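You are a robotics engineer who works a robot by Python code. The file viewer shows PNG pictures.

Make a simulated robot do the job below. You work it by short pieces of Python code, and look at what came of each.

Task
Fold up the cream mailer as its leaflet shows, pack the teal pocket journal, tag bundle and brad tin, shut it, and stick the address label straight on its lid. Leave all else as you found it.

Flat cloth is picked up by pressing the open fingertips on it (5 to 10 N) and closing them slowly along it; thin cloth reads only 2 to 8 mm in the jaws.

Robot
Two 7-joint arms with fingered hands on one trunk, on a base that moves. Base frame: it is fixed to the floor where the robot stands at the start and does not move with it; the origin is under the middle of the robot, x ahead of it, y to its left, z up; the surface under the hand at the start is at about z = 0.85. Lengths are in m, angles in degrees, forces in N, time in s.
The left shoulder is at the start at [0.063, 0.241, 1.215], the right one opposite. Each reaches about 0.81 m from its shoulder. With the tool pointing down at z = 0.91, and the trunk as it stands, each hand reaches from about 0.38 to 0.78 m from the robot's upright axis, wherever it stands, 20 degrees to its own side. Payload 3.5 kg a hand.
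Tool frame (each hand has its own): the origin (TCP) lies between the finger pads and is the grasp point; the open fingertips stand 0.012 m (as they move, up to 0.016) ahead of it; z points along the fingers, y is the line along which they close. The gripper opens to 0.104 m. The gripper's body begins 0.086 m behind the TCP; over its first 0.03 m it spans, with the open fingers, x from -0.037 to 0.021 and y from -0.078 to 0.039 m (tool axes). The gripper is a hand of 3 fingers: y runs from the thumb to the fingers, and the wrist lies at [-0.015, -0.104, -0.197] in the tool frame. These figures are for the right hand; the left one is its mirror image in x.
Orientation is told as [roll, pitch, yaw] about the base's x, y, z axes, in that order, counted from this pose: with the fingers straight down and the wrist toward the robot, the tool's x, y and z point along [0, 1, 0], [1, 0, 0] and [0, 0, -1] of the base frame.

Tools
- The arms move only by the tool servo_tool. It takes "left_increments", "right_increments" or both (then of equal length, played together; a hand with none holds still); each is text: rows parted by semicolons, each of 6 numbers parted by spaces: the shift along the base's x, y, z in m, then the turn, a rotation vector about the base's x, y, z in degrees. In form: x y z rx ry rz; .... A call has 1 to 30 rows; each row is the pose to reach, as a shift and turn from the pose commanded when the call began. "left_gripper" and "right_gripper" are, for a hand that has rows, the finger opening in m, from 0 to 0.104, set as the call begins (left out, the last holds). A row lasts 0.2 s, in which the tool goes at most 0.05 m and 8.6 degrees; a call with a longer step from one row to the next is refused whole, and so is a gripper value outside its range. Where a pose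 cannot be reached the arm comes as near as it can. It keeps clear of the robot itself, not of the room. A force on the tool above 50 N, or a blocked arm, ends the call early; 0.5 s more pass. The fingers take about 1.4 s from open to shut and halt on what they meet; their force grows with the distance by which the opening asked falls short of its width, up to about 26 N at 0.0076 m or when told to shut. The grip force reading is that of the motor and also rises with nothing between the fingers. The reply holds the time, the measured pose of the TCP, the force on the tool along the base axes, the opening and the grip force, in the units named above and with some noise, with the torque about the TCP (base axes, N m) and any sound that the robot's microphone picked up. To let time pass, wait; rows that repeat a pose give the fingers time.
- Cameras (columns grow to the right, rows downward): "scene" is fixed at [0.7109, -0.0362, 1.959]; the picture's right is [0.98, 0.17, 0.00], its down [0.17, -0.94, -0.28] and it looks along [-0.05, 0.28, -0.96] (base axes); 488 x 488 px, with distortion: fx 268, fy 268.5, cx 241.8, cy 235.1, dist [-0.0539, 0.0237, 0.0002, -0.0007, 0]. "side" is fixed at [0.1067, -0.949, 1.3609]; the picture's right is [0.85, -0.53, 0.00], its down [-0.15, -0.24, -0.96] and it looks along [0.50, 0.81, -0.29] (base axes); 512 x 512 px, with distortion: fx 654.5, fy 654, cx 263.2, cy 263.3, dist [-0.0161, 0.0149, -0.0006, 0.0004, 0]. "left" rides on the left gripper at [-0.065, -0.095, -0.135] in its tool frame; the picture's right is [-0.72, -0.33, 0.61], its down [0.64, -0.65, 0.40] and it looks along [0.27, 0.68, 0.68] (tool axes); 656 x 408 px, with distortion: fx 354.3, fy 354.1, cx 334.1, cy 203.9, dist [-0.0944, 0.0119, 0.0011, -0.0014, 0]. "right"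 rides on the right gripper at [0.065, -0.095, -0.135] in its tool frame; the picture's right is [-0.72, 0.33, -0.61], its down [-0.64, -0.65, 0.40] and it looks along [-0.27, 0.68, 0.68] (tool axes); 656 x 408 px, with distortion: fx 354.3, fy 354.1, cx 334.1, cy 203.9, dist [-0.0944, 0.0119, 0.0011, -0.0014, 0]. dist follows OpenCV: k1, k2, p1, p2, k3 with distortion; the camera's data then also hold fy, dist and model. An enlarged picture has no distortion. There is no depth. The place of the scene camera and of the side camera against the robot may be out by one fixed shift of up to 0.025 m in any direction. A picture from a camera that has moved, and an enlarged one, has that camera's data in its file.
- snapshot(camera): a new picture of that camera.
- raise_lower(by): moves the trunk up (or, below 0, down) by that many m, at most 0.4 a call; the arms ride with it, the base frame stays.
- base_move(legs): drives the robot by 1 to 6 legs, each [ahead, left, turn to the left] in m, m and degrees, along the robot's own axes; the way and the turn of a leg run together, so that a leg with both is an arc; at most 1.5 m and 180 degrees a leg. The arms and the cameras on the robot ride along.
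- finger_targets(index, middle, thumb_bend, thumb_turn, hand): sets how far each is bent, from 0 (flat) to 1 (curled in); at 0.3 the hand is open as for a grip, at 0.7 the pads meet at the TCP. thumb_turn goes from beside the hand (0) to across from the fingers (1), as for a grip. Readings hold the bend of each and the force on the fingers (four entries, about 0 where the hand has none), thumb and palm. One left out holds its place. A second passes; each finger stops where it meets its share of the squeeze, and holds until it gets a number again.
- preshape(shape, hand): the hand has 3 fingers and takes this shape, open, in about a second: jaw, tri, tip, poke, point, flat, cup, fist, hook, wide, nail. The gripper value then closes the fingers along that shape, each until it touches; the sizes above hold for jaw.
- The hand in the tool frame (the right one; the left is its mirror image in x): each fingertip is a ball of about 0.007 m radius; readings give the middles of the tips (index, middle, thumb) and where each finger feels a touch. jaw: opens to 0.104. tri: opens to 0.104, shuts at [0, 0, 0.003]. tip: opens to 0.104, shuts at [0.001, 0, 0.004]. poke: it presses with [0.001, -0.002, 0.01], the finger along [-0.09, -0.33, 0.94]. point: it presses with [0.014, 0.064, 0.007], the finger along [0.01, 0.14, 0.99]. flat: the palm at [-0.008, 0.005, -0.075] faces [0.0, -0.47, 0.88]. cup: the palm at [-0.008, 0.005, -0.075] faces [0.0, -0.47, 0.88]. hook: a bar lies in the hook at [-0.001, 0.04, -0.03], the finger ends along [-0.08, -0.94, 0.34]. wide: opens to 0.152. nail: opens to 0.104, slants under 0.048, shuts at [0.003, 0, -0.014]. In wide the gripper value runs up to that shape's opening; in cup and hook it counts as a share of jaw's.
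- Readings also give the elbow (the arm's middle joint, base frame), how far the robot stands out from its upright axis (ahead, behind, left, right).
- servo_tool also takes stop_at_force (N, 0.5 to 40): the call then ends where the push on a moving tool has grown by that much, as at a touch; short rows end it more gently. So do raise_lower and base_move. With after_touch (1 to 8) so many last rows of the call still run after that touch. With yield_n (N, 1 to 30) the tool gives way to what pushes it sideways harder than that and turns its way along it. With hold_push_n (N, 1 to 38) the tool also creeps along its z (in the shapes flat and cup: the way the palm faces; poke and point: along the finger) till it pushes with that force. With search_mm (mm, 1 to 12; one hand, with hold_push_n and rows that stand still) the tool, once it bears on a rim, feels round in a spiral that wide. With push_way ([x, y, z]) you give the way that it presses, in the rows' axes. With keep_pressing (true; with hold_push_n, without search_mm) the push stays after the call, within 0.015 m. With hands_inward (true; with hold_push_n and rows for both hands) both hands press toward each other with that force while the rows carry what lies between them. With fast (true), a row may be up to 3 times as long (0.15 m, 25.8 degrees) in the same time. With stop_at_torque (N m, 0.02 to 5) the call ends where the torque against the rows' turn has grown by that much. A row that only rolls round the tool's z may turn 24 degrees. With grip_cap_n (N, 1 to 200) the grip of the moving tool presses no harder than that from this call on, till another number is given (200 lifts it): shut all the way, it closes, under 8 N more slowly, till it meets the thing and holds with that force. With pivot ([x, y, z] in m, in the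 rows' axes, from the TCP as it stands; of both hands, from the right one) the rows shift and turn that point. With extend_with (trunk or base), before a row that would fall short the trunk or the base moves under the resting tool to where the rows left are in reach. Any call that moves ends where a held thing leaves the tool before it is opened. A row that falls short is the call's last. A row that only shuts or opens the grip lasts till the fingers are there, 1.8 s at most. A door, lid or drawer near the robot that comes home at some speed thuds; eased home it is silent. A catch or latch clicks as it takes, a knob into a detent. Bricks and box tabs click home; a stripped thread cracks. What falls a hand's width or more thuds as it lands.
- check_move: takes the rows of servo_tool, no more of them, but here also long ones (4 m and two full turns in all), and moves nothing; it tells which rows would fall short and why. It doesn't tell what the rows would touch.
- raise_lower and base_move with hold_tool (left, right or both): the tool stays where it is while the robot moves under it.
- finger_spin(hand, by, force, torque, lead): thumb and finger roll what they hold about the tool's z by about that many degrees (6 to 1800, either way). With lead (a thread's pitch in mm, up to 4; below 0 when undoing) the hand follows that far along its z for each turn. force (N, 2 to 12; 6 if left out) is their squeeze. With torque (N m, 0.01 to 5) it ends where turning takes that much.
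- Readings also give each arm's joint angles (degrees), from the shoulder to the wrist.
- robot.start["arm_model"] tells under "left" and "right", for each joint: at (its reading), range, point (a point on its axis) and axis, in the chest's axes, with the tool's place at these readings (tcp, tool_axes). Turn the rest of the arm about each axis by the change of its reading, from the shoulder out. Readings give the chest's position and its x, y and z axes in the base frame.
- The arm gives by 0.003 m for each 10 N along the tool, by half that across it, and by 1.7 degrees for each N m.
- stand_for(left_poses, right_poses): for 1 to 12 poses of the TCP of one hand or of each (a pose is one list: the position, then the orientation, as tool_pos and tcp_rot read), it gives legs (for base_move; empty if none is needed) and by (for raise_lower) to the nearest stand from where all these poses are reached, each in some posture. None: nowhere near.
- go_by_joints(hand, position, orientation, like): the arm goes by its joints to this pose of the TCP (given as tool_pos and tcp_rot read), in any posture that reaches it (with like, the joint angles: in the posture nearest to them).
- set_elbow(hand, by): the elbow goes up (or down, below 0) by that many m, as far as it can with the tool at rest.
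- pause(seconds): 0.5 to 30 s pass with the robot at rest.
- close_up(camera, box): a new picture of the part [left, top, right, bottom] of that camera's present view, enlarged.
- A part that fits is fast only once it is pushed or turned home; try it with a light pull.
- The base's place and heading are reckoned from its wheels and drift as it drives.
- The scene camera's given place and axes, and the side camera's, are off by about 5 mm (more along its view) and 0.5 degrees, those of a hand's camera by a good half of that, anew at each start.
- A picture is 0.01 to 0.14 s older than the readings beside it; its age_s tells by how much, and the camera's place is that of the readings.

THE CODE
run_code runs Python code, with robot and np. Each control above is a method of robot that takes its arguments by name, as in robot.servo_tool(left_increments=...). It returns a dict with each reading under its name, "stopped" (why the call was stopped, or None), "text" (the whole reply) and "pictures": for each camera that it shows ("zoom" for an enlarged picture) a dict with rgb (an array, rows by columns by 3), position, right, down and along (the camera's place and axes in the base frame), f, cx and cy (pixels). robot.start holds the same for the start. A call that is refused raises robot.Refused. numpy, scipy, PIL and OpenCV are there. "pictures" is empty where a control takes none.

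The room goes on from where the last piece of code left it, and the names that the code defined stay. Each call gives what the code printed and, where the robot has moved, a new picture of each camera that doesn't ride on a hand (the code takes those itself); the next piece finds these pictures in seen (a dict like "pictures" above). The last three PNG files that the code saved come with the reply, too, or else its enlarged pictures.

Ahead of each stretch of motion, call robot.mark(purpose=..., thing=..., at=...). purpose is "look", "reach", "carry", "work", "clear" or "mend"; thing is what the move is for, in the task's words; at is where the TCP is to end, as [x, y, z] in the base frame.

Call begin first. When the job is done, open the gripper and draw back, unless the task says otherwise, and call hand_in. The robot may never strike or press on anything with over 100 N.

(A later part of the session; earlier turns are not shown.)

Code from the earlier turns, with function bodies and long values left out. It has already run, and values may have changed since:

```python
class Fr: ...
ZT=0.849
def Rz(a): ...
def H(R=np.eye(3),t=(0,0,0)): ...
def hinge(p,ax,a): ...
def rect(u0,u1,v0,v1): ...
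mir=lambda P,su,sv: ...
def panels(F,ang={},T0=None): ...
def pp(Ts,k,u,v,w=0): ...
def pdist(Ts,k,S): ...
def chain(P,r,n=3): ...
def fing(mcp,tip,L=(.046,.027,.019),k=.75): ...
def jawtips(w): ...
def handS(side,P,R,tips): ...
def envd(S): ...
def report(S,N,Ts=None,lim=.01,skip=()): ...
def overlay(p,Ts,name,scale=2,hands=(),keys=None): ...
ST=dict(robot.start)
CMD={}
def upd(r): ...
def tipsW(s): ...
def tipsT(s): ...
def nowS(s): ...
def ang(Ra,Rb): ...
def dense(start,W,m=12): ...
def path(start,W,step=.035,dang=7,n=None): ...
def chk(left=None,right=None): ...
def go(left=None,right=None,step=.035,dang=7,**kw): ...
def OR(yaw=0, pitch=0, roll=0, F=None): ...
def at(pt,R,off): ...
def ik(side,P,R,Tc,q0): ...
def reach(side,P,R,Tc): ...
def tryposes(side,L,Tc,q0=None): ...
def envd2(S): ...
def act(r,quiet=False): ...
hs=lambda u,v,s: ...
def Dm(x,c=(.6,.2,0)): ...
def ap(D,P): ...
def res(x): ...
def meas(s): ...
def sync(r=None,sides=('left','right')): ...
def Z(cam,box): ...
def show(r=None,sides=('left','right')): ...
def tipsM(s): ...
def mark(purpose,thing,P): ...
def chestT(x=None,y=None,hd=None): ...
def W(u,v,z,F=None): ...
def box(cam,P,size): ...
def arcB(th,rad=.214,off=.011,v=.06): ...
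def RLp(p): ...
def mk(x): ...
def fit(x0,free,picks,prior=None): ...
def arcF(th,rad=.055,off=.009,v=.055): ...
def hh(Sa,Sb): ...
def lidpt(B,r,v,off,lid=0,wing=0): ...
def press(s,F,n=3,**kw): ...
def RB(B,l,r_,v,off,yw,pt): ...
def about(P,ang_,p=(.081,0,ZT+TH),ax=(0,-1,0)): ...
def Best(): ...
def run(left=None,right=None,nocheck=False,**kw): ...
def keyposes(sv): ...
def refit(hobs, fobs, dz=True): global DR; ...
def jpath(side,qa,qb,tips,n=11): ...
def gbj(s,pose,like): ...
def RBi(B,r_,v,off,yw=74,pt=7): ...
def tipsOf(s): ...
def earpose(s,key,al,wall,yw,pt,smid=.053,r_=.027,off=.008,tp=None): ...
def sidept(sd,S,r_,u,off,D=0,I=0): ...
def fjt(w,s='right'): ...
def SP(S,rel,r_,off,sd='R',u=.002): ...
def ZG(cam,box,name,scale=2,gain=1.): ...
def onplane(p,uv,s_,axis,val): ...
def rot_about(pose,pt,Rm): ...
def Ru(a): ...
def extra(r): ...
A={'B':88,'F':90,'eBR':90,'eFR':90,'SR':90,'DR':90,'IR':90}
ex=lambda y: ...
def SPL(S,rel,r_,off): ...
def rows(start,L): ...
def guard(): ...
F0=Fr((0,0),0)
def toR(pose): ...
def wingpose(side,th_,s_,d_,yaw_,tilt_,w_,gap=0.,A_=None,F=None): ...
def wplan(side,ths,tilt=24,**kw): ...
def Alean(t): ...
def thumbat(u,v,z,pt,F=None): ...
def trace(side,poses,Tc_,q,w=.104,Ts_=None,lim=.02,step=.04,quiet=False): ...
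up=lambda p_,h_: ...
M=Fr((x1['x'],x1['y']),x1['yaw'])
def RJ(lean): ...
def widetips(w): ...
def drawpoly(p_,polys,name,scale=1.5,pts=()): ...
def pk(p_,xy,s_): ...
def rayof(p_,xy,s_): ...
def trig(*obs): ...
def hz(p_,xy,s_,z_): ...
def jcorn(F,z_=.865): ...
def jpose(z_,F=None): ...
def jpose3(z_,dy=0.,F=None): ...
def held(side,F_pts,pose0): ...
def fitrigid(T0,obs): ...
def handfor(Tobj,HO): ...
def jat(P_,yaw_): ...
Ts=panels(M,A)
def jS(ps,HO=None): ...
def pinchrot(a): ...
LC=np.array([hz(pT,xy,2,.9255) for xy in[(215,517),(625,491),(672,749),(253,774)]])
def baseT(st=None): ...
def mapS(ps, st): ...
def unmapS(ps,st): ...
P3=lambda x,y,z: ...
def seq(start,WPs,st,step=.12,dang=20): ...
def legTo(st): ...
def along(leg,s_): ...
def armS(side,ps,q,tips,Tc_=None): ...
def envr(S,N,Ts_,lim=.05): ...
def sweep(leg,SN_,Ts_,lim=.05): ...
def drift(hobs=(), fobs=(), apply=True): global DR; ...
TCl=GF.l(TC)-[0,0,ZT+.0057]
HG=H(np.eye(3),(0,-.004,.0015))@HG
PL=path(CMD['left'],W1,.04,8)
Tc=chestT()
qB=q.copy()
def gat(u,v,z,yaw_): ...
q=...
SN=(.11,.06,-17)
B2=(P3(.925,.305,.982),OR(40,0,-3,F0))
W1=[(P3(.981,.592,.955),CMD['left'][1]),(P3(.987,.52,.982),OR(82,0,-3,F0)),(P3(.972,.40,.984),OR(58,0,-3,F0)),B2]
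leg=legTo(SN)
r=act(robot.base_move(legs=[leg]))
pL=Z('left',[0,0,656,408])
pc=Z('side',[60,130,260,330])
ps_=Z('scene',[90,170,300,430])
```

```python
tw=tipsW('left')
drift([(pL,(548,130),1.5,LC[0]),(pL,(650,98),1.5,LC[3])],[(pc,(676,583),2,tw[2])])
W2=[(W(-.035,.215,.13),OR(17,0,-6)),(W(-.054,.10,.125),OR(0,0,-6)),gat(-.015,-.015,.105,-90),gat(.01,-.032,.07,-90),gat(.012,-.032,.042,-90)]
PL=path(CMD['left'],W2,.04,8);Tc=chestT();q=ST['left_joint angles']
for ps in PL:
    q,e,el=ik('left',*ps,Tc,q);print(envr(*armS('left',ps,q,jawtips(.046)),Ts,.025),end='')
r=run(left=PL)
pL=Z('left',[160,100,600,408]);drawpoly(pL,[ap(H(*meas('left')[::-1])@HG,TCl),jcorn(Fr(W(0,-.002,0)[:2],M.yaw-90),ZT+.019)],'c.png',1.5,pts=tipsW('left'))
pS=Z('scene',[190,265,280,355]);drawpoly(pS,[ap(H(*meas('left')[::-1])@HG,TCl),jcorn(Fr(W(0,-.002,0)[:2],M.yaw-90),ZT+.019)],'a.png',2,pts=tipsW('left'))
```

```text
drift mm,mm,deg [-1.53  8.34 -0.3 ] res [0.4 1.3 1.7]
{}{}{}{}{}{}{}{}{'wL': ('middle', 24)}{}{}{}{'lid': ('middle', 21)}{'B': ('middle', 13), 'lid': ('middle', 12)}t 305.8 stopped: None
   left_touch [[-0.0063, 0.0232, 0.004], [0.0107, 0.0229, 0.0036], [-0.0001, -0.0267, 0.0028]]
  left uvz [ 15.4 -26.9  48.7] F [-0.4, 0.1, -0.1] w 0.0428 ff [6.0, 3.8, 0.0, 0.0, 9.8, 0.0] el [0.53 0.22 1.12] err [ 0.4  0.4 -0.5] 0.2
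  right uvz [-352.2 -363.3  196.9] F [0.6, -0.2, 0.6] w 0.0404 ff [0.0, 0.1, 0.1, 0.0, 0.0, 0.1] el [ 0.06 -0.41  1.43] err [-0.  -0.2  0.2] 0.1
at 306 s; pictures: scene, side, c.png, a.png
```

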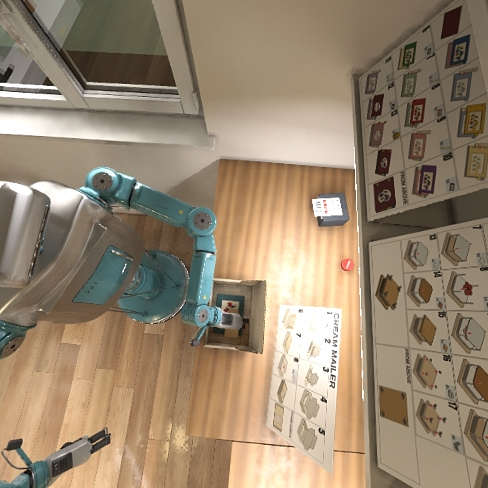

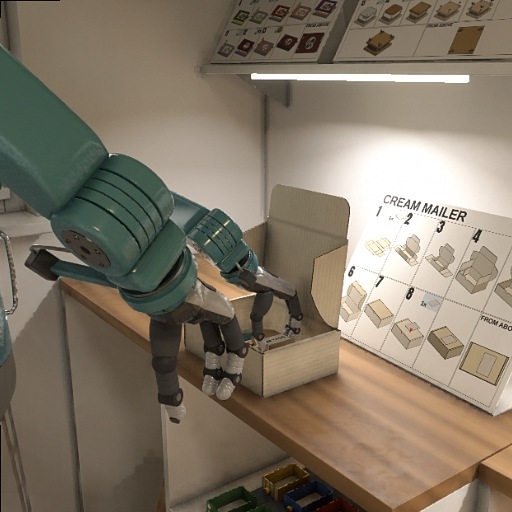

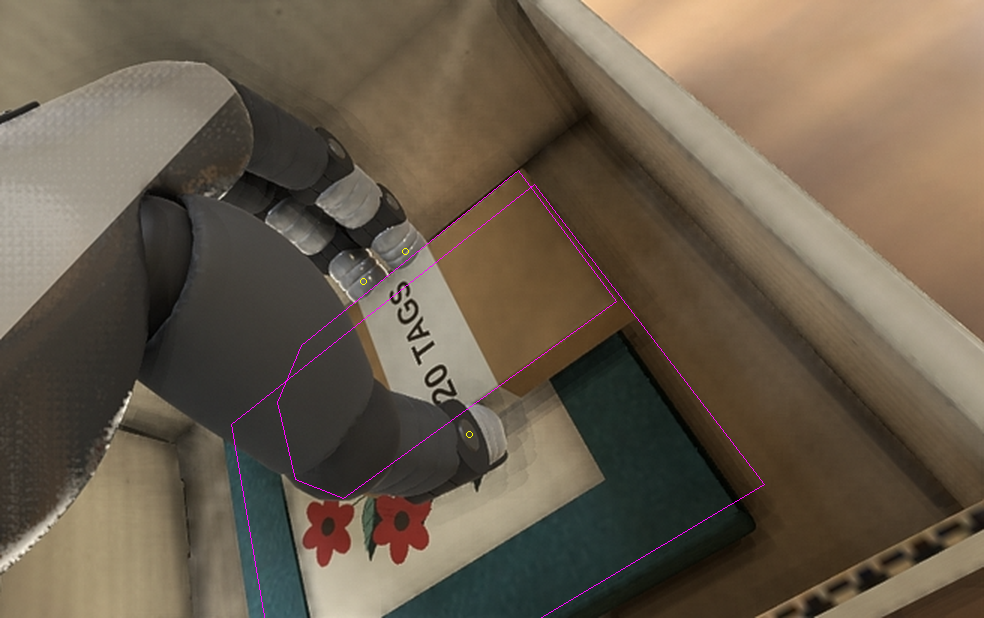

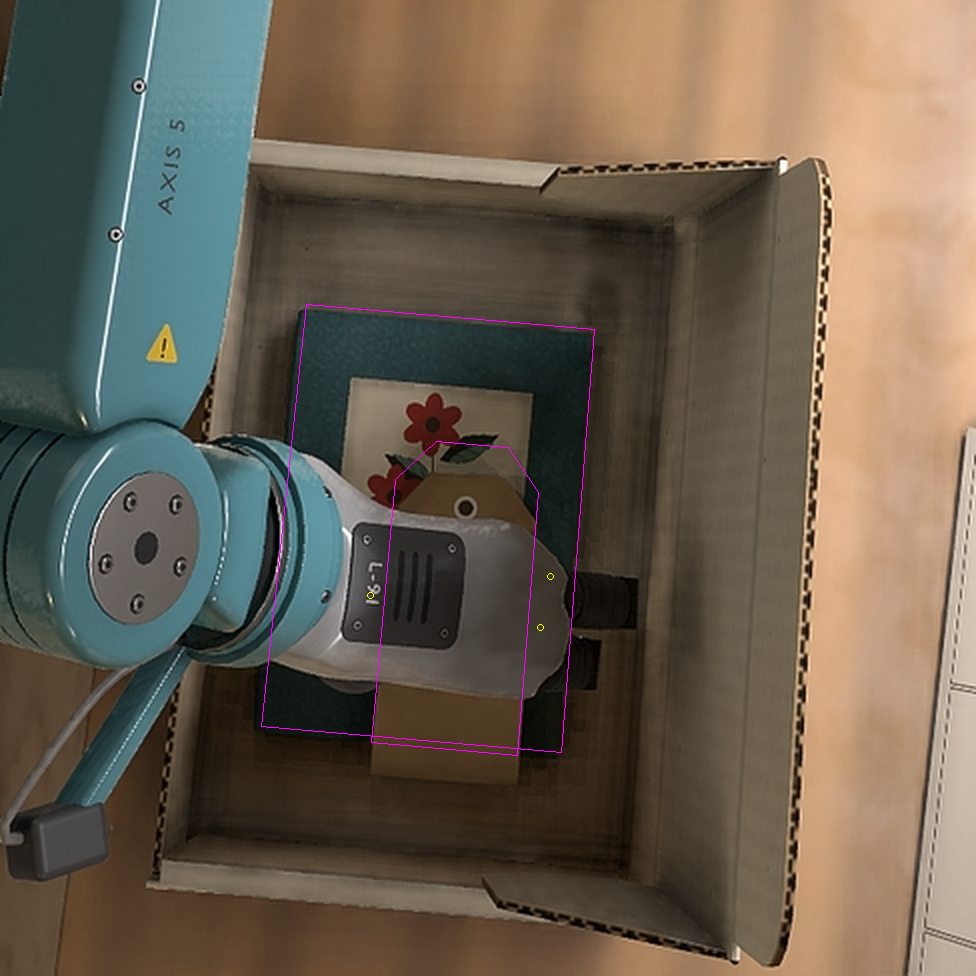

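```python
Tn=H(*meas('left')[::-1])@HG;tc=ap(Tn,TCl)
JB=jcorn(Fr(W(-.0012,-.0035,0)[:2],M.yaw-89.5),ZT+.019)
drift([(pL,(750,512),1.5,JB[2])],[(pS,(371,773),2,tc[3]),(pS,(517,784),2,tc[2])])
r=go(left=[gat(.008,-.032,.031,-90)],step=.008,quiet=True)
r=go(left=[gat(.008,-.032,.020,-90)],step=.004,stop_at_force=2,ok=True)
print(tipsM('left'))
mark('clear','tag bundle',W(-.054,.10,.125))
r=run(left=[CMD['left']],lg=.06,grip_cap_n=200)
pS=Z('scene',[190,265,280,355]);drawpoly(pS,[ap(H(*meas('left')[::-1])@HG,TCl),JB],'a.png',2,pts=tipsW('left'))
pL=Z('left',[160,100,600,408])
```

```text
drift mm,mm,deg [ 3.52 -3.71 -0.52] res [1.2 0.9 0.7]
t 308.0 stopped: stopped in row 3 (left hand): the force on the tool changed by as much as was asked; the commanded pose now lies on the row's line, as far along as the tool got
   left_touch [[-0.0059, 0.0214, 0.0041], [0.0105, 0.0228, 0.0056], [0.0009, -0.0279, 0.003]]
   stopped in row 3 (left hand) the force on the tool changed by as much as was asked; the commanded pose now lies on the row's line, as far along as the tool got
  left uvz [ 11.7 -26.5  33. ] F [0.2, -0.8, 0.9] w 0.0428 ff [6.0, 4.5, 0.1, 0.1, 9.9, 0.1] el [0.53 0.23 1.12] err [0. 0. 0.] 0.0
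  right uvz [-353.8 -368.9  196.7] F [-1.2, 0.1, -0.4] w 0.0404 ff [0.0, 0.0, 0.1, 0.0, 0.0, 0.0] el [ 0.06 -0.41  1.43] err [-0.1  0.1 -0.2] 0.1
[[ 38.3 -32.7  29.4]
 [ 38.  -15.7  28.6]
 [-21.3 -26.7  29.9]]
t 309.2 stopped: None
   left_mean force [-0.01, -0.13, 0.07]
   right_mean force [-0.02, 0.24, 0.16]
  left uvz [ 11.8 -26.4  32.9] F [0.9, -0.1, 0.8] w 0.0611 ff [0.0, 0.2, 0.1, 0.0, 0.0, 0.0] el [0.53 0.23 1.12] err [ 0.1  0.1 -0.1] 0.0
  right uvz [-353.7 -369.   196.7] F [0.5, 0.2, -0.4] w 0.0404 ff [0.0, 0.1, 0.0, 0.0, 0.0, 0.1] el [ 0.06 -0.41  1.43] err [ 0.   0.  -0.2] 0.0
at 309 s; pictures: scene, side, a.png
```

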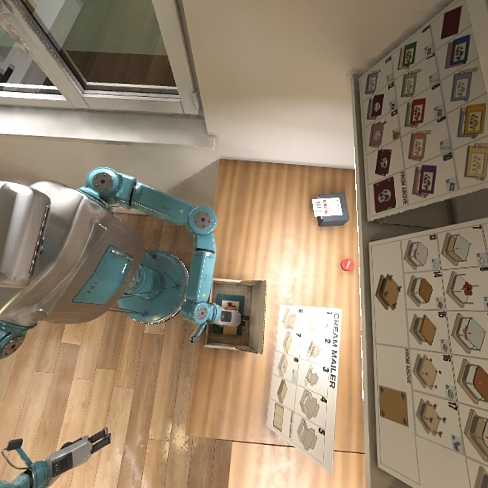

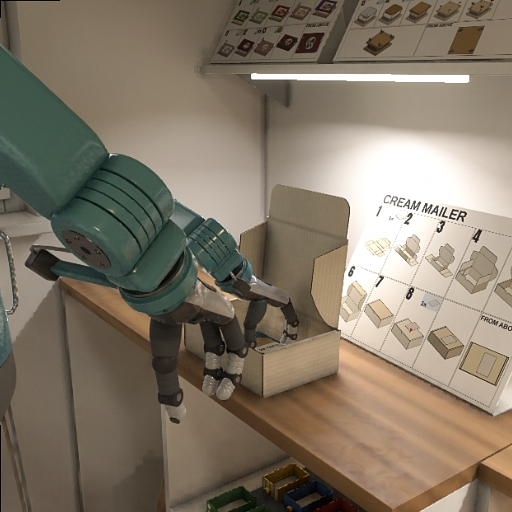

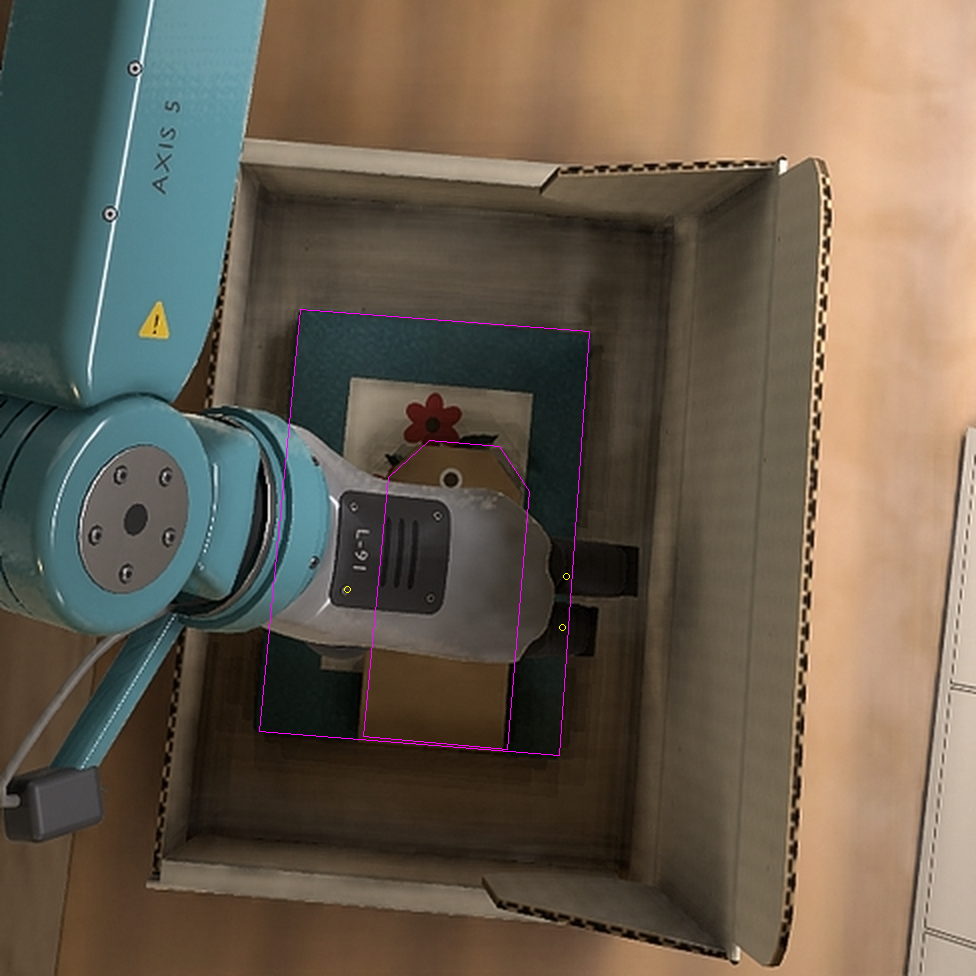

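```python
ST2=(.278,.06,-35)
tin=P3(1.096,.238,ZT)
def tinpose(z_,yaw_=66,c=None): 
    R_=OR(yaw_,0,-10,F0);return at((tin if c is None else c)+[0,0,z_],R_,[.001,0,.0035])
Ng=tinpose(.0095);Npre=tinpose(.04)
A3=(P3(.685,.41,.975),OR(66,0,-8,F0))
Rb=CMD['left'][1]
W3=[(W(.006,-.026,.075),Rb),(W(-.02,0,.112),Rb),(W(-.058,.10,.125),OR(3,0,-6)),(W(-.035,.225,.127),OR(22,0,-6)),A3]
PL=path(CMD['left'],W3,.042,8);Tc=chestT();q=ST['left_joint angles']
for ps in PL:
    q,e,el=ik('left',*ps,Tc,q);print(np.round((M.l(ps[0])-[0,0,ZT])*1000),round(e,3),el.round(2),reach('left',*ps,Tc)[0],envr(*armS('left',ps,q,jawtips(.066)),Ts,.045))
leg=legTo(ST2);print(leg);sweep(leg,armS('left',A3,q,jawtips(.066)),Ts,.07)
B3=unmapS(A3,ST2);Tc2=chestT(*ST2)
W4=[(Npre[0]+[-.05,0,.035],Npre[1]),Npre,Ng]
for ps in path(B3,W4,.04,8):
    q,e,el=ik('left',*ps,Tc2,q);print(ps[0].round(3),np.round(q[3:]),round(e,3),el.round(2),reach('left',*ps,Tc2)[0],envr(*armS('left',ps,q,jawtips(.066),Tc2),Ts,.05))
print(chk(left=PL+seq(B3,W4,ST2,.04,8)))
```

```text
[  6. -26.  73.] 0.0 [0.54 0.24 1.13] 0.449 {'F': ('thumb', 28), 'B': ('middle', 20), 'lid': ('middle', 18)}
[-12. -10. 105.] 0.0 [0.54 0.25 1.15] 0.42 {'F': ('thumb', 30), 'lid': ('middle', 40)}
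[-34.  21. 117.] 0.0 [0.54 0.28 1.15] 0.379 {'F': ('thumb', 32)}
[-51.  58. 122.] 0.0 [0.54 0.31 1.15] 0.339 {'F': ('thumb', 38), 'wL': ('middle', 30)}
[-58.  98. 125.] 0.0 [0.53 0.36 1.15] 0.304 {'F': ('thumb', 43), 'SL': ('middle', 36), 'DL': ('middle', 32), 'IL': ('middle', 35), 'wL': ('middle', 26)}
[-53. 138. 126.] 0.0 [0.52 0.39 1.15] 0.286 {'F': ('thumb', 44), 'SL': ('thumb', 40), 'DL': ('index', 39), 'IL': ('index', 44), 'wL': ('index', 39)}
[-45. 178. 127.] 0.0 [0.5  0.42 1.16] 0.274 {}
[-37. 218. 127.] 0.0 [0.49 0.45 1.16] 0.267 {}
[-26. 258. 127.] 0.0 [0.47 0.47 1.17] 0.266 {}
[-12. 296. 127.] 0.0 [0.45 0.5  1.18] 0.273 {}
[  5. 333. 127.] 0.0 [0.43 0.51 1.19] 0.287 {}
[ 25. 369. 127.] 0.0 [0.41 0.52 1.19] 0.308 {}
[ 46. 403. 126.] 0.0 [0.41 0.53 1.2 ] 0.335 {'wall': ('arm', 42)}
[ 70. 437. 126.] 0.0 [0.41 0.53 1.2 ] 0.365 {'wall': ('arm', 41)}
[0.1492, 0.0753, -15.8]
   0.0 [0.111 0.061] {'wall': ('arm', 41)}
   0.2 [0.145 0.064] {'wall': ('arm', 59)}
   0.4 [0.178 0.066] {}
   0.6 [0.211 0.066] {}
   0.8 [0.245 0.064] {}
   1.0 [0.278 0.06 ] {}
[0.961 0.239 0.966] [103.  47. -94. 119.] 0.0 [0.7  0.41 1.19] 0.406 {}
[0.996 0.238 0.952] [ 92.  46. -93. 118.] 0.0 [0.72 0.38 1.18] 0.446 {}
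[1.03  0.238 0.936] [ 78.  45. -90. 118.] 0.0 [0.74 0.35 1.17] 0.487 {}
[1.063 0.238 0.92 ] [ 63.  44. -85. 114.] 0.0 [0.75 0.32 1.16] 0.525 {}
[1.094 0.238 0.899] [ 44.  44. -77. 108.] 0.0 [0.76 0.27 1.15] 0.559 {'table': ('middle', 37), 'back': ('index', 20)}
[1.096 0.238 0.862] [ 35.  44. -71. 107.] 0.0 [0.75 0.25 1.13] 0.571 {'table': ('middle', 0), 'back': ('index', 18)}
every row is in reach
left fingertips at the last pose, as now bent (base frame): [[0.847, 0.493, 0.86], [0.831, 0.496, 0.857], [0.832, 0.419, 0.859]]
at 309 s; pictures: scene, side
```

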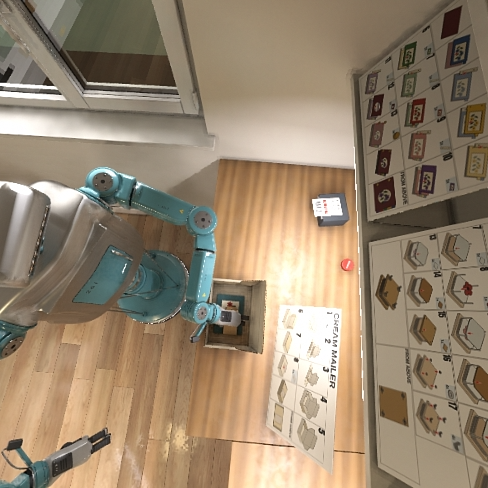

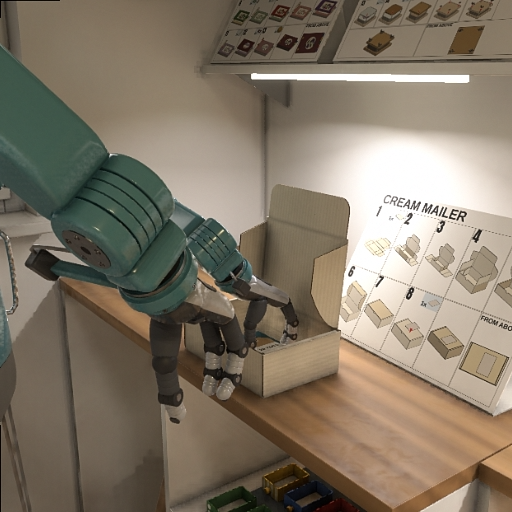

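```python
ST2=(.277,.08,-41)
Ng=tinpose(.0095,63);Npre=tinpose(.04,63)
A3=(P3(.70,.43,.975),OR(68,0,-8,F0))
W3=[(W(.006,-.026,.075),Rb),(W(-.02,0,.112),Rb),(W(-.052,.10,.125),OR(3,0,-6)),(W(-.025,.225,.127),OR(22,0,-6)),A3]
PL=path(CMD['left'],W3,.042,8)
r=run(left=path(CMD['left'],PL[:1],.022)+PL[1:2],quiet=True)
mark('reach','brad tin',Ng[0])
r=run(left=PL[2:],lg=.07)
leg=legTo(ST2);print(leg);sweep(leg,armS('left',meas('left'),ST['left_joint angles'],jawtips(.07)),Ts,.07)
sweep(leg,armS('right',meas('right'),ST['right_joint angles'],jawtips(.04)),Ts,.07)
pS=Z('scene',[190,265,280,355]);drawpoly(pS,[JB],'a.png',2)
```

```text
t 313.5 stopped: None
  left uvz [ 84.4 454.  132.3] F [0.0, -0.5, 0.2] w 0.0705 ff [0.0, 0.1, 0.0, 0.0, 0.1, 0.1] el [0.39 0.52 1.2 ] err [-1.8 -1.6  6.3] 0.2
  right uvz [-353.7 -369.   196.7] F [-0.3, -0.7, 0.2] w 0.0404 ff [0.1, 0.0, 0.0, 0.1, 0.0, 0.0] el [ 0.06 -0.41  1.43] err [ 0.   0.  -0.2] 0.0
[0.1345, 0.1002, -21.8]
   0.0 [0.111 0.061] {'wall': ('arm', 41)}
   0.2 [0.144 0.07 ] {'wall': ('arm', 61)}
   0.4 [0.177 0.076] {}
   0.6 [0.21 0.08] {}
   0.8 [0.244 0.081] {}
   1.0 [0.277 0.08 ] {'leaflet': ('cam', 67)}
   0.0 [0.111 0.061] {}
   0.2 [0.144 0.07 ] {}
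   0.4 [0.177 0.076] {}
   0.6 [0.21 0.08] {}
   0.8 [0.244 0.081] {}
   1.0 [0.277 0.08 ] {}
at 313 s; pictures: scene, side, a.png
```

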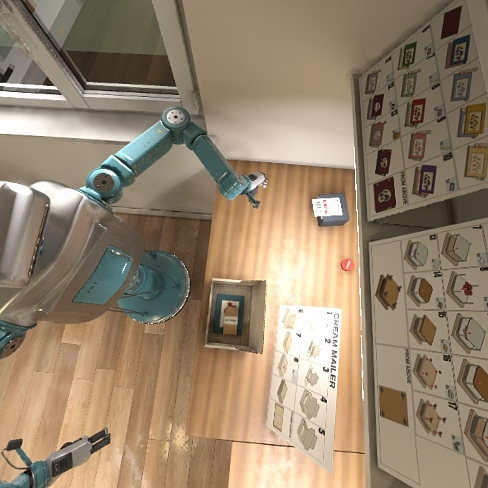

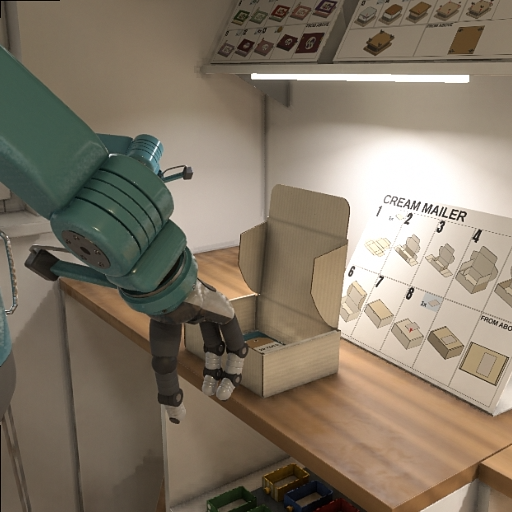

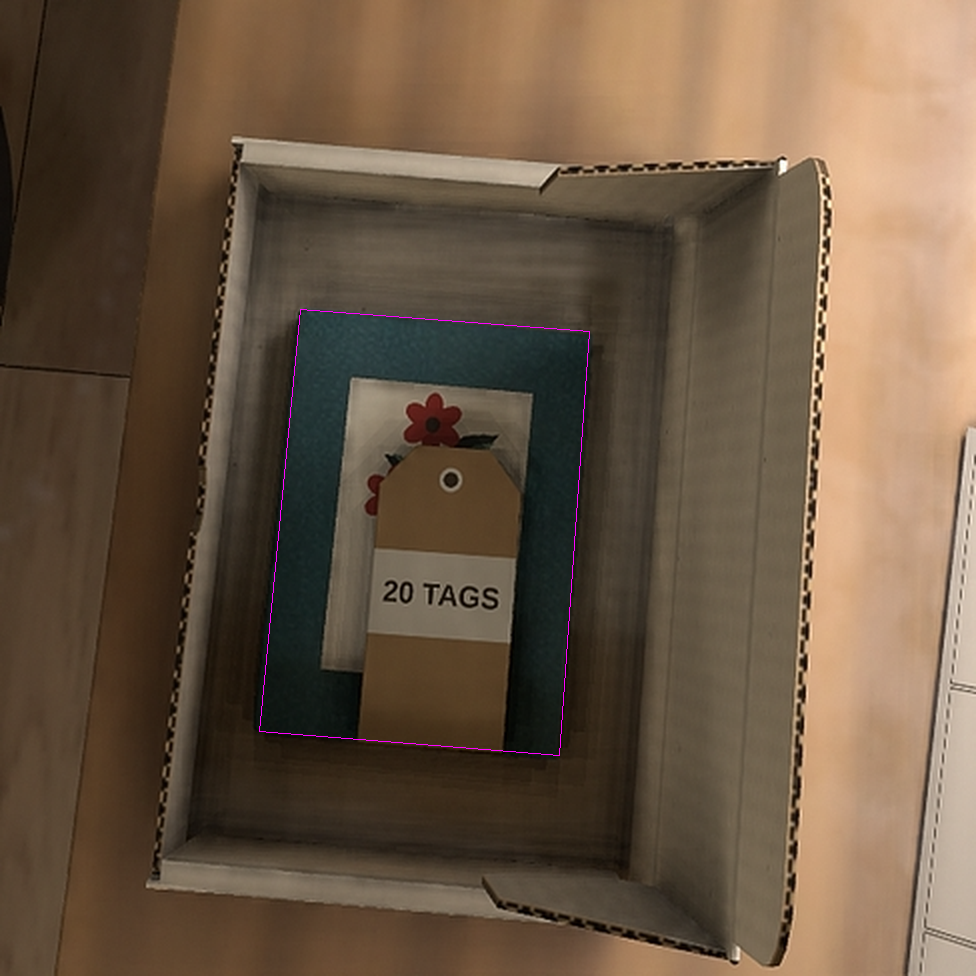

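```python
ST2=(.274,.08,-41);leg=legTo(ST2)
r=act(robot.base_move(legs=[leg]));sync()
print(ST['robot x, y, heading'],baseT()[:2,3],extra(r))
circ=lambda c,z_,r_=.025:[[c[0]+r_*np.cos(t),c[1]+r_*np.sin(t),z_] for t in np.linspace(0,6.28,30)]
pL=Z('left',[0,0,656,408]);drawpoly(pL,[circ(tin,.865),LC],'a.png',1.5)
pc=Z('side',[20,250,200,430]);drawpoly(pc,[],'b.png',2,pts=list(tipsW('right')))
ps_=Z('scene',[290,240,360,310]);drawpoly(ps_,[circ(tin,.865)],'c.png',2,pts=list(tipsW('left')))
```

```text
t 315.4 stopped: None
  left uvz [315.1 222.2 132.6] F [-0.8, 0.2, 0.3] w 0.0705 ff [0.0, 0.0, 0.1, 0.1, 0.0, 0.0] el [0.7  0.41 1.2 ] err [ 249.2 -211.2    6.6] 21.0
  right uvz [-385.6 -393.6  195.6] F [0.4, 0.0, -0.6] w 0.0404 ff [0.0, 0.1, 0.0, 0.0, 0.0, 0.0] el [ 0.06 -0.35  1.43] err [-29.6 -27.5  -1.3] 20.8
[0.2673, 0.0737, -38.6] [0.2718 0.0856] []
at 315 s; pictures: scene, side, a.png, b.png, c.png
```

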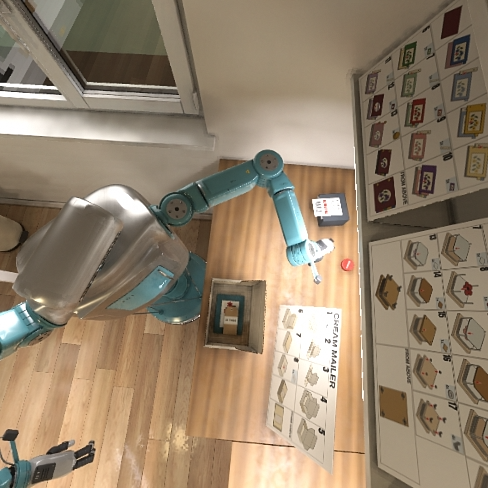

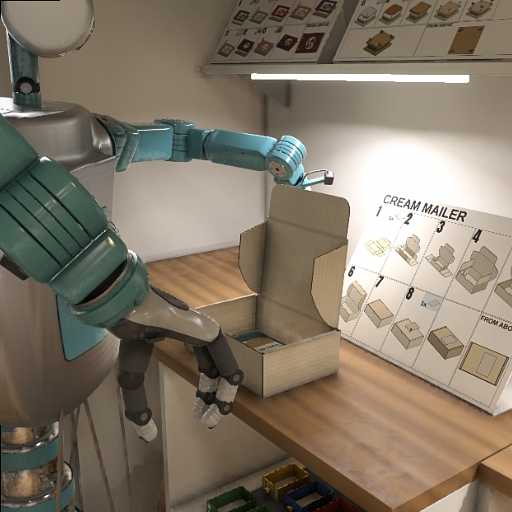

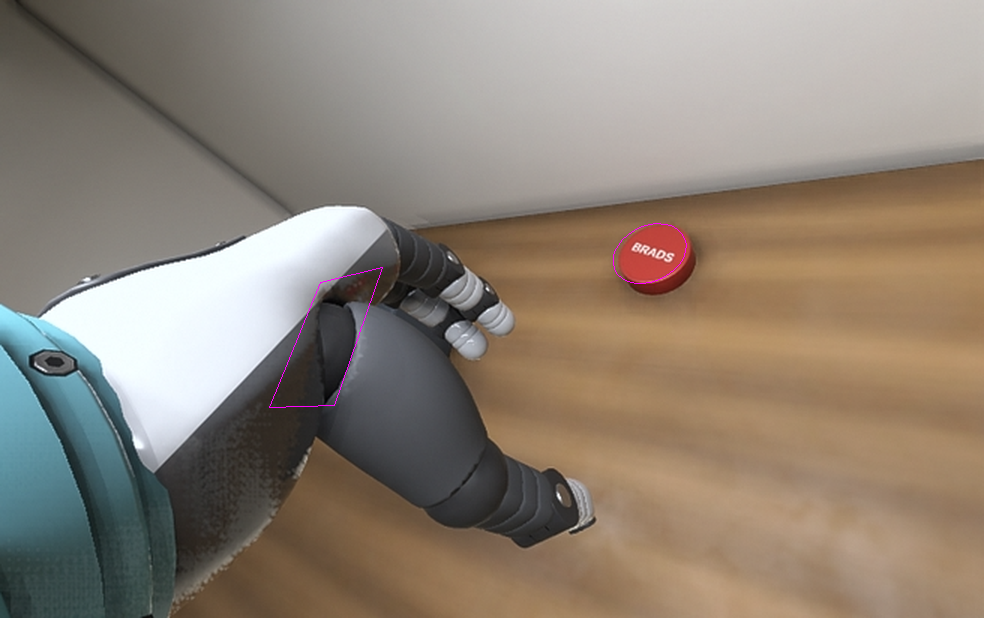

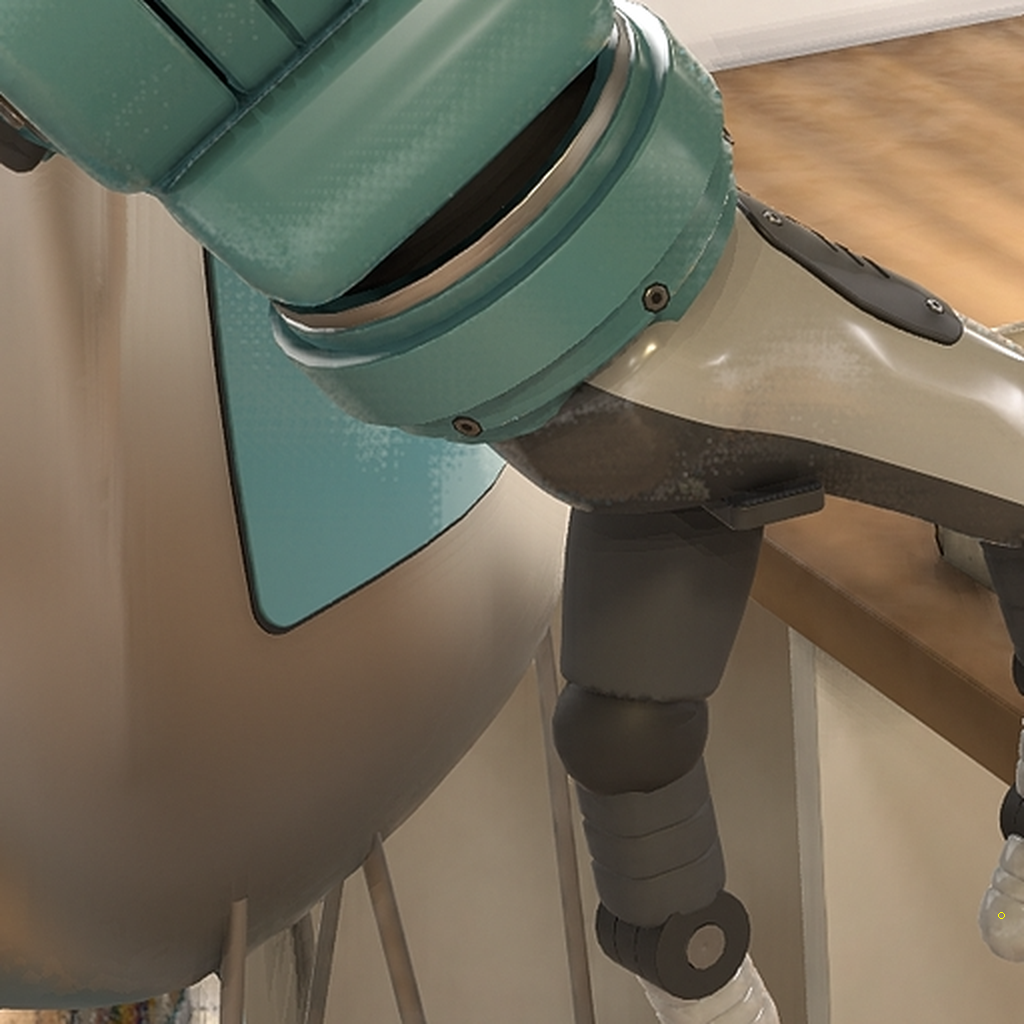

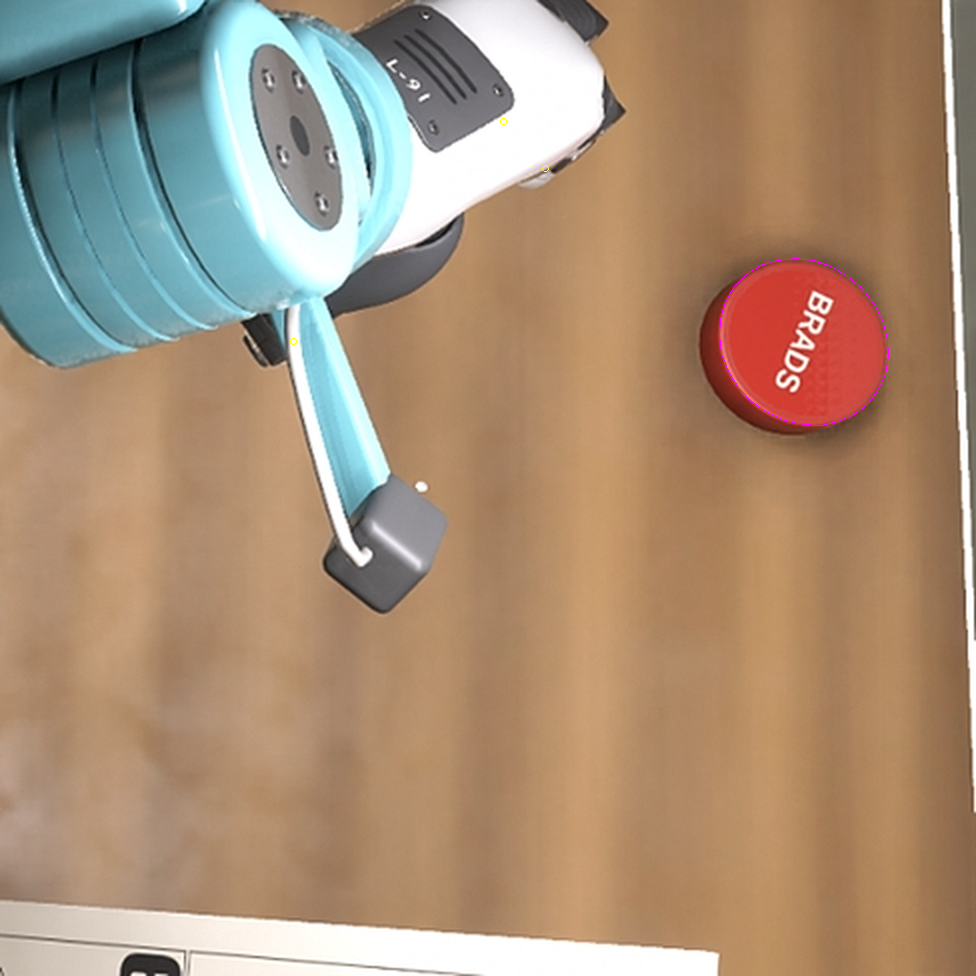

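```python
print(hz(pL,(430,226),1.5,ZT),hz(pL,(975,160),1.5,ZT),hz(pL,(654,255),1.5,.865))
W4=[(Npre[0]+[-.05,0,.035],Npre[1]),Npre]
PL=path(CMD['left'],W4,.035,8);Tc=chestT();q=ST['left_joint angles']
for ps in PL+[Ng]:
    q,e,el=ik('left',*ps,Tc,q);print(ps[0].round(3),round(e,3),el.round(2),reach('left',*ps,Tc)[0],envr(*armS('left',ps,q,jawtips(.07)),Ts,.05))
print(chk(left=PL+[Ng]))
r=run(left=PL)
tw=tipsW('left');print(np.round((tw-tin)*1000,1))
pL=Z('left',[250,160,470,340]);drawpoly(pL,[circ(tin,.865)],'a.png',1.5,pts=tw)
ps_=Z('scene',[320,240,370,290]);drawpoly(ps_,[circ(tin,.865)],'c.png',2,pts=tw)
```

```text
[1.1408 0.4967 0.849 ] [1.1707 0.0758 0.849 ] [1.0943 0.2334 0.865 ]
[0.979 0.228 0.967] 0.0 [0.72 0.4  1.19] 0.416 {}
[1.009 0.234 0.95 ] 0.0 [0.73 0.38 1.18] 0.451 {}
[1.039 0.238 0.932] 0.0 [0.74 0.36 1.17] 0.488 {}
[1.068 0.238 0.913] 0.0 [0.75 0.33 1.15] 0.521 {'back': ('index', 44)}
[1.096 0.238 0.893] 0.0 [0.76 0.29 1.14] 0.553 {'table': ('middle', 31), 'back': ('index', 15)}
[1.096 0.238 0.862] 0.0 [0.76 0.28 1.13] 0.561 {'table': ('middle', 0), 'back': ('index', 15)}
every row is in reach
left fingertips at the last pose, as now bent (base frame): [[1.112, 0.28, 0.86], [1.097, 0.287, 0.857], [1.07, 0.206, 0.86]]
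t 316.8 stopped: None
  left uvz [463.6 226.   41.9] F [-0.3, -1.3, -0.1] w 0.0705 ff [0.0, 0.0, 0.0, 0.0, 0.0, 0.0] el [0.75 0.28 1.14] err [ 0.4 -1.6 -1.7] 0.4
  right uvz [-385.8 -393.6  195.7] F [0.1, 0.5, -0.6] w 0.0404 ff [0.0, 0.1, 0.1, 0.0, 0.0, 0.0] el [ 0.06 -0.35  1.43] err [-0.2  0.   0.1] 0.0
[[ 25.6  32.4  38.5]
 [ 11.2  40.5  35.4]
 [-17.8 -41.1  38.3]]
at 317 s; pictures: scene, side, a.png, c.png
```

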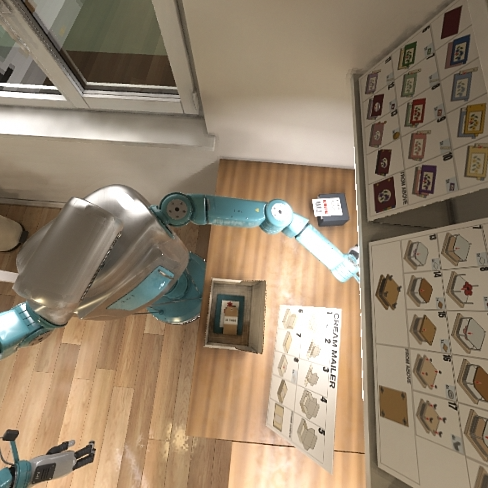

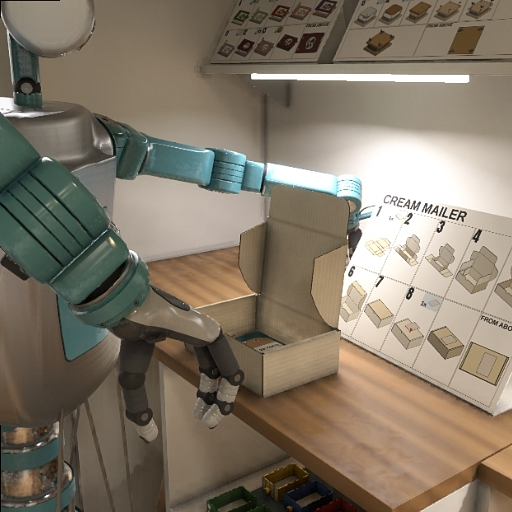

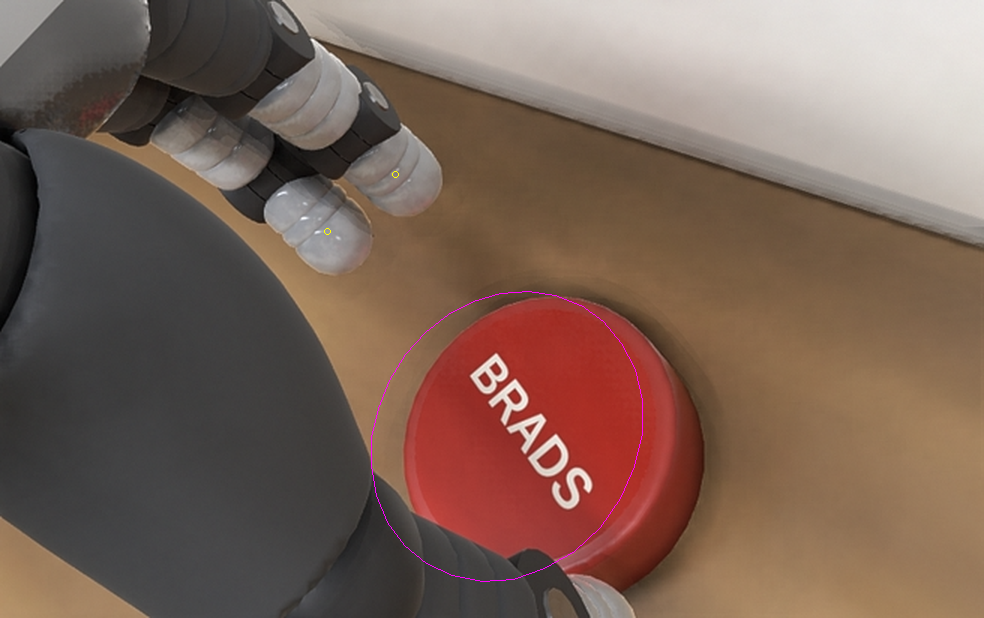

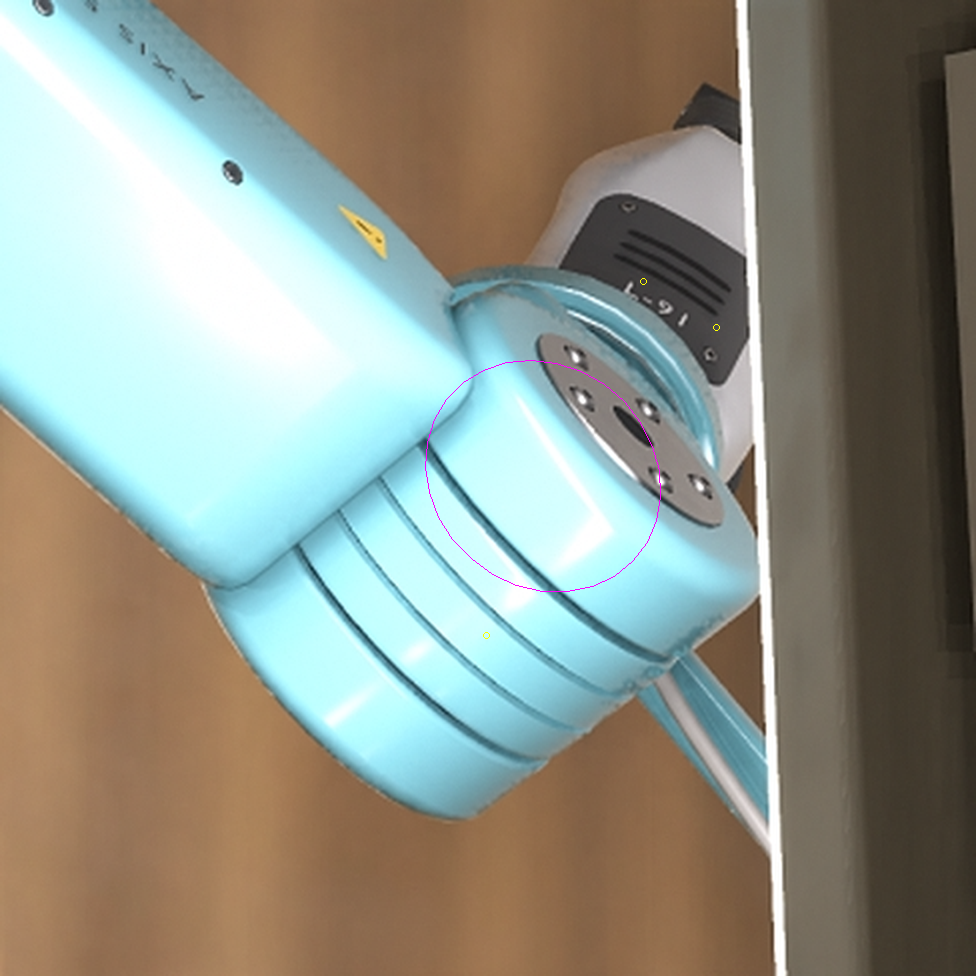

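```python
c_=hz(pL,(536,434),1.5,.865);print(c_)
sync(sides=('left',))
tin2=P3(c_[0],c_[1],ZT)
r=go(left=[tinpose(.028,63,tin2),tinpose(.016,63,tin2)],step=.012,quiet=True)
r=go(left=[tinpose(.007,63,tin2)],step=.004,stop_at_force=2.5,ok=True)
print(np.round((tipsW('left')-tin2)*1000,1))
Pa,Ra=CMD['left']
r=run(left=[(Pa+[0,0,.0005],Ra)]*2,lg=.03,grip_cap_n=10)
print(np.round((tipsW('left')-tin2)*1000,1),ST['left_grasp_force'])
NH=meas('left');HN=np.linalg.inv(H(NH[1],NH[0]))@H(np.eye(3),tin2+[0,0,.008])
mark('carry','brad tin',W(-.012,.048,.033))
Pa,Ra=CMD['left']
r=run(left=[(Pa+[0,0,.008],Ra),(Pa+[-.004,0,.022],Ra),(Pa+[-.015,-.001,.04],Ra)])
print(ST['left_grasp_force'],ST['left_fingertips'])
NC=np.array(circ((0,0),.008))
pL=Z('left',[250,160,470,340]);drawpoly(pL,[ap(H(*meas('left')[::-1])@HN,NC)],'a.png',1.5,pts=tipsW('left'))
```

```text
[1.0984 0.2316 0.865 ]
t 319.2 stopped: stopped in row 3 (left hand): the force on the tool changed by as much as was asked; the commanded pose now lies on the row's line, as far along as the tool got
   left_touch [None, [0.0148, 0.0415, 0.0117], None]
   stopped in row 3 (left hand) the force on the tool changed by as much as was asked; the commanded pose now lies on the row's line, as far along as the tool got
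  left uvz [464.9 220.8  13.7] F [0.3, -0.1, 0.0] w 0.0705 ff [0.1, 0.9, 0.0, 0.0, 0.0, 0.0] el [0.75 0.27 1.13] err [0. 0. 0.] 0.0
  right uvz [-385.9 -393.6  195.5] F [-1.2, 0.8, 0.9] w 0.0404 ff [0.1, 0.0, 0.0, 0.0, 0.1, 0.0] el [ 0.06 -0.35  1.43] err [-0.3  0.  -0.1] 0.1
[[ 25.3  33.6  11.1]
 [ 11.   41.9   7.9]
 [-18.8 -39.6   9.3]]
t 320.5 stopped: None
   left_touch [[-0.0045, 0.0234, 0.0044], [0.0097, 0.0231, 0.0052], [-0.0005, -0.0247, 0.0028]]
  left uvz [464.9 221.1  13.7] F [0.2, 0.1, 0.5] w 0.042 ff [5.2, 3.2, 0.0, 0.0, 8.1, 0.0] el [0.75 0.27 1.13] err [ 0.   0.3 -0.5] 0.1
  right uvz [-385.8 -393.6  195.6] F [0.9, -0.1, -0.4] w 0.0404 ff [0.0, 0.0, 0.0, 0.0, 0.0, 0.0] el [ 0.06 -0.35  1.43] err [-0.2  0.   0. ] 0.0
[[ 18.7  22.   11.5]
 [  4.2  29.7   7.9]
 [-13.4 -27.1  10.5]] 9.8
t 321.6 stopped: None
   left_touch [[-0.0044, 0.0225, 0.0048], [0.0102, 0.0217, 0.0037], [0.0001, -0.0246, 0.003]]
  left uvz [450.1 222.6  55.9] F [0.1, -0.4, 0.0] w 0.0417 ff [6.4, 3.6, 0.0, 0.1, 9.9, 0.0] el [0.75 0.3  1.14] err [0.1 1.4 1.7] 0.1
  right uvz [-385.9 -393.7  195.6] F [0.7, -0.6, -0.5] w 0.0404 ff [0.0, 0.0, 0.0, 0.0, 0.0, 0.0] el [ 0.06 -0.35  1.43] err [-0.2 -0.1  0. ] 0.1
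10.0 [[-0.0056, 0.0266, 0.0036], [0.0121, 0.0269, 0.0041], [0.0002, -0.0302, 0.0029]]
at 322 s; pictures: scene, side, a.png
```

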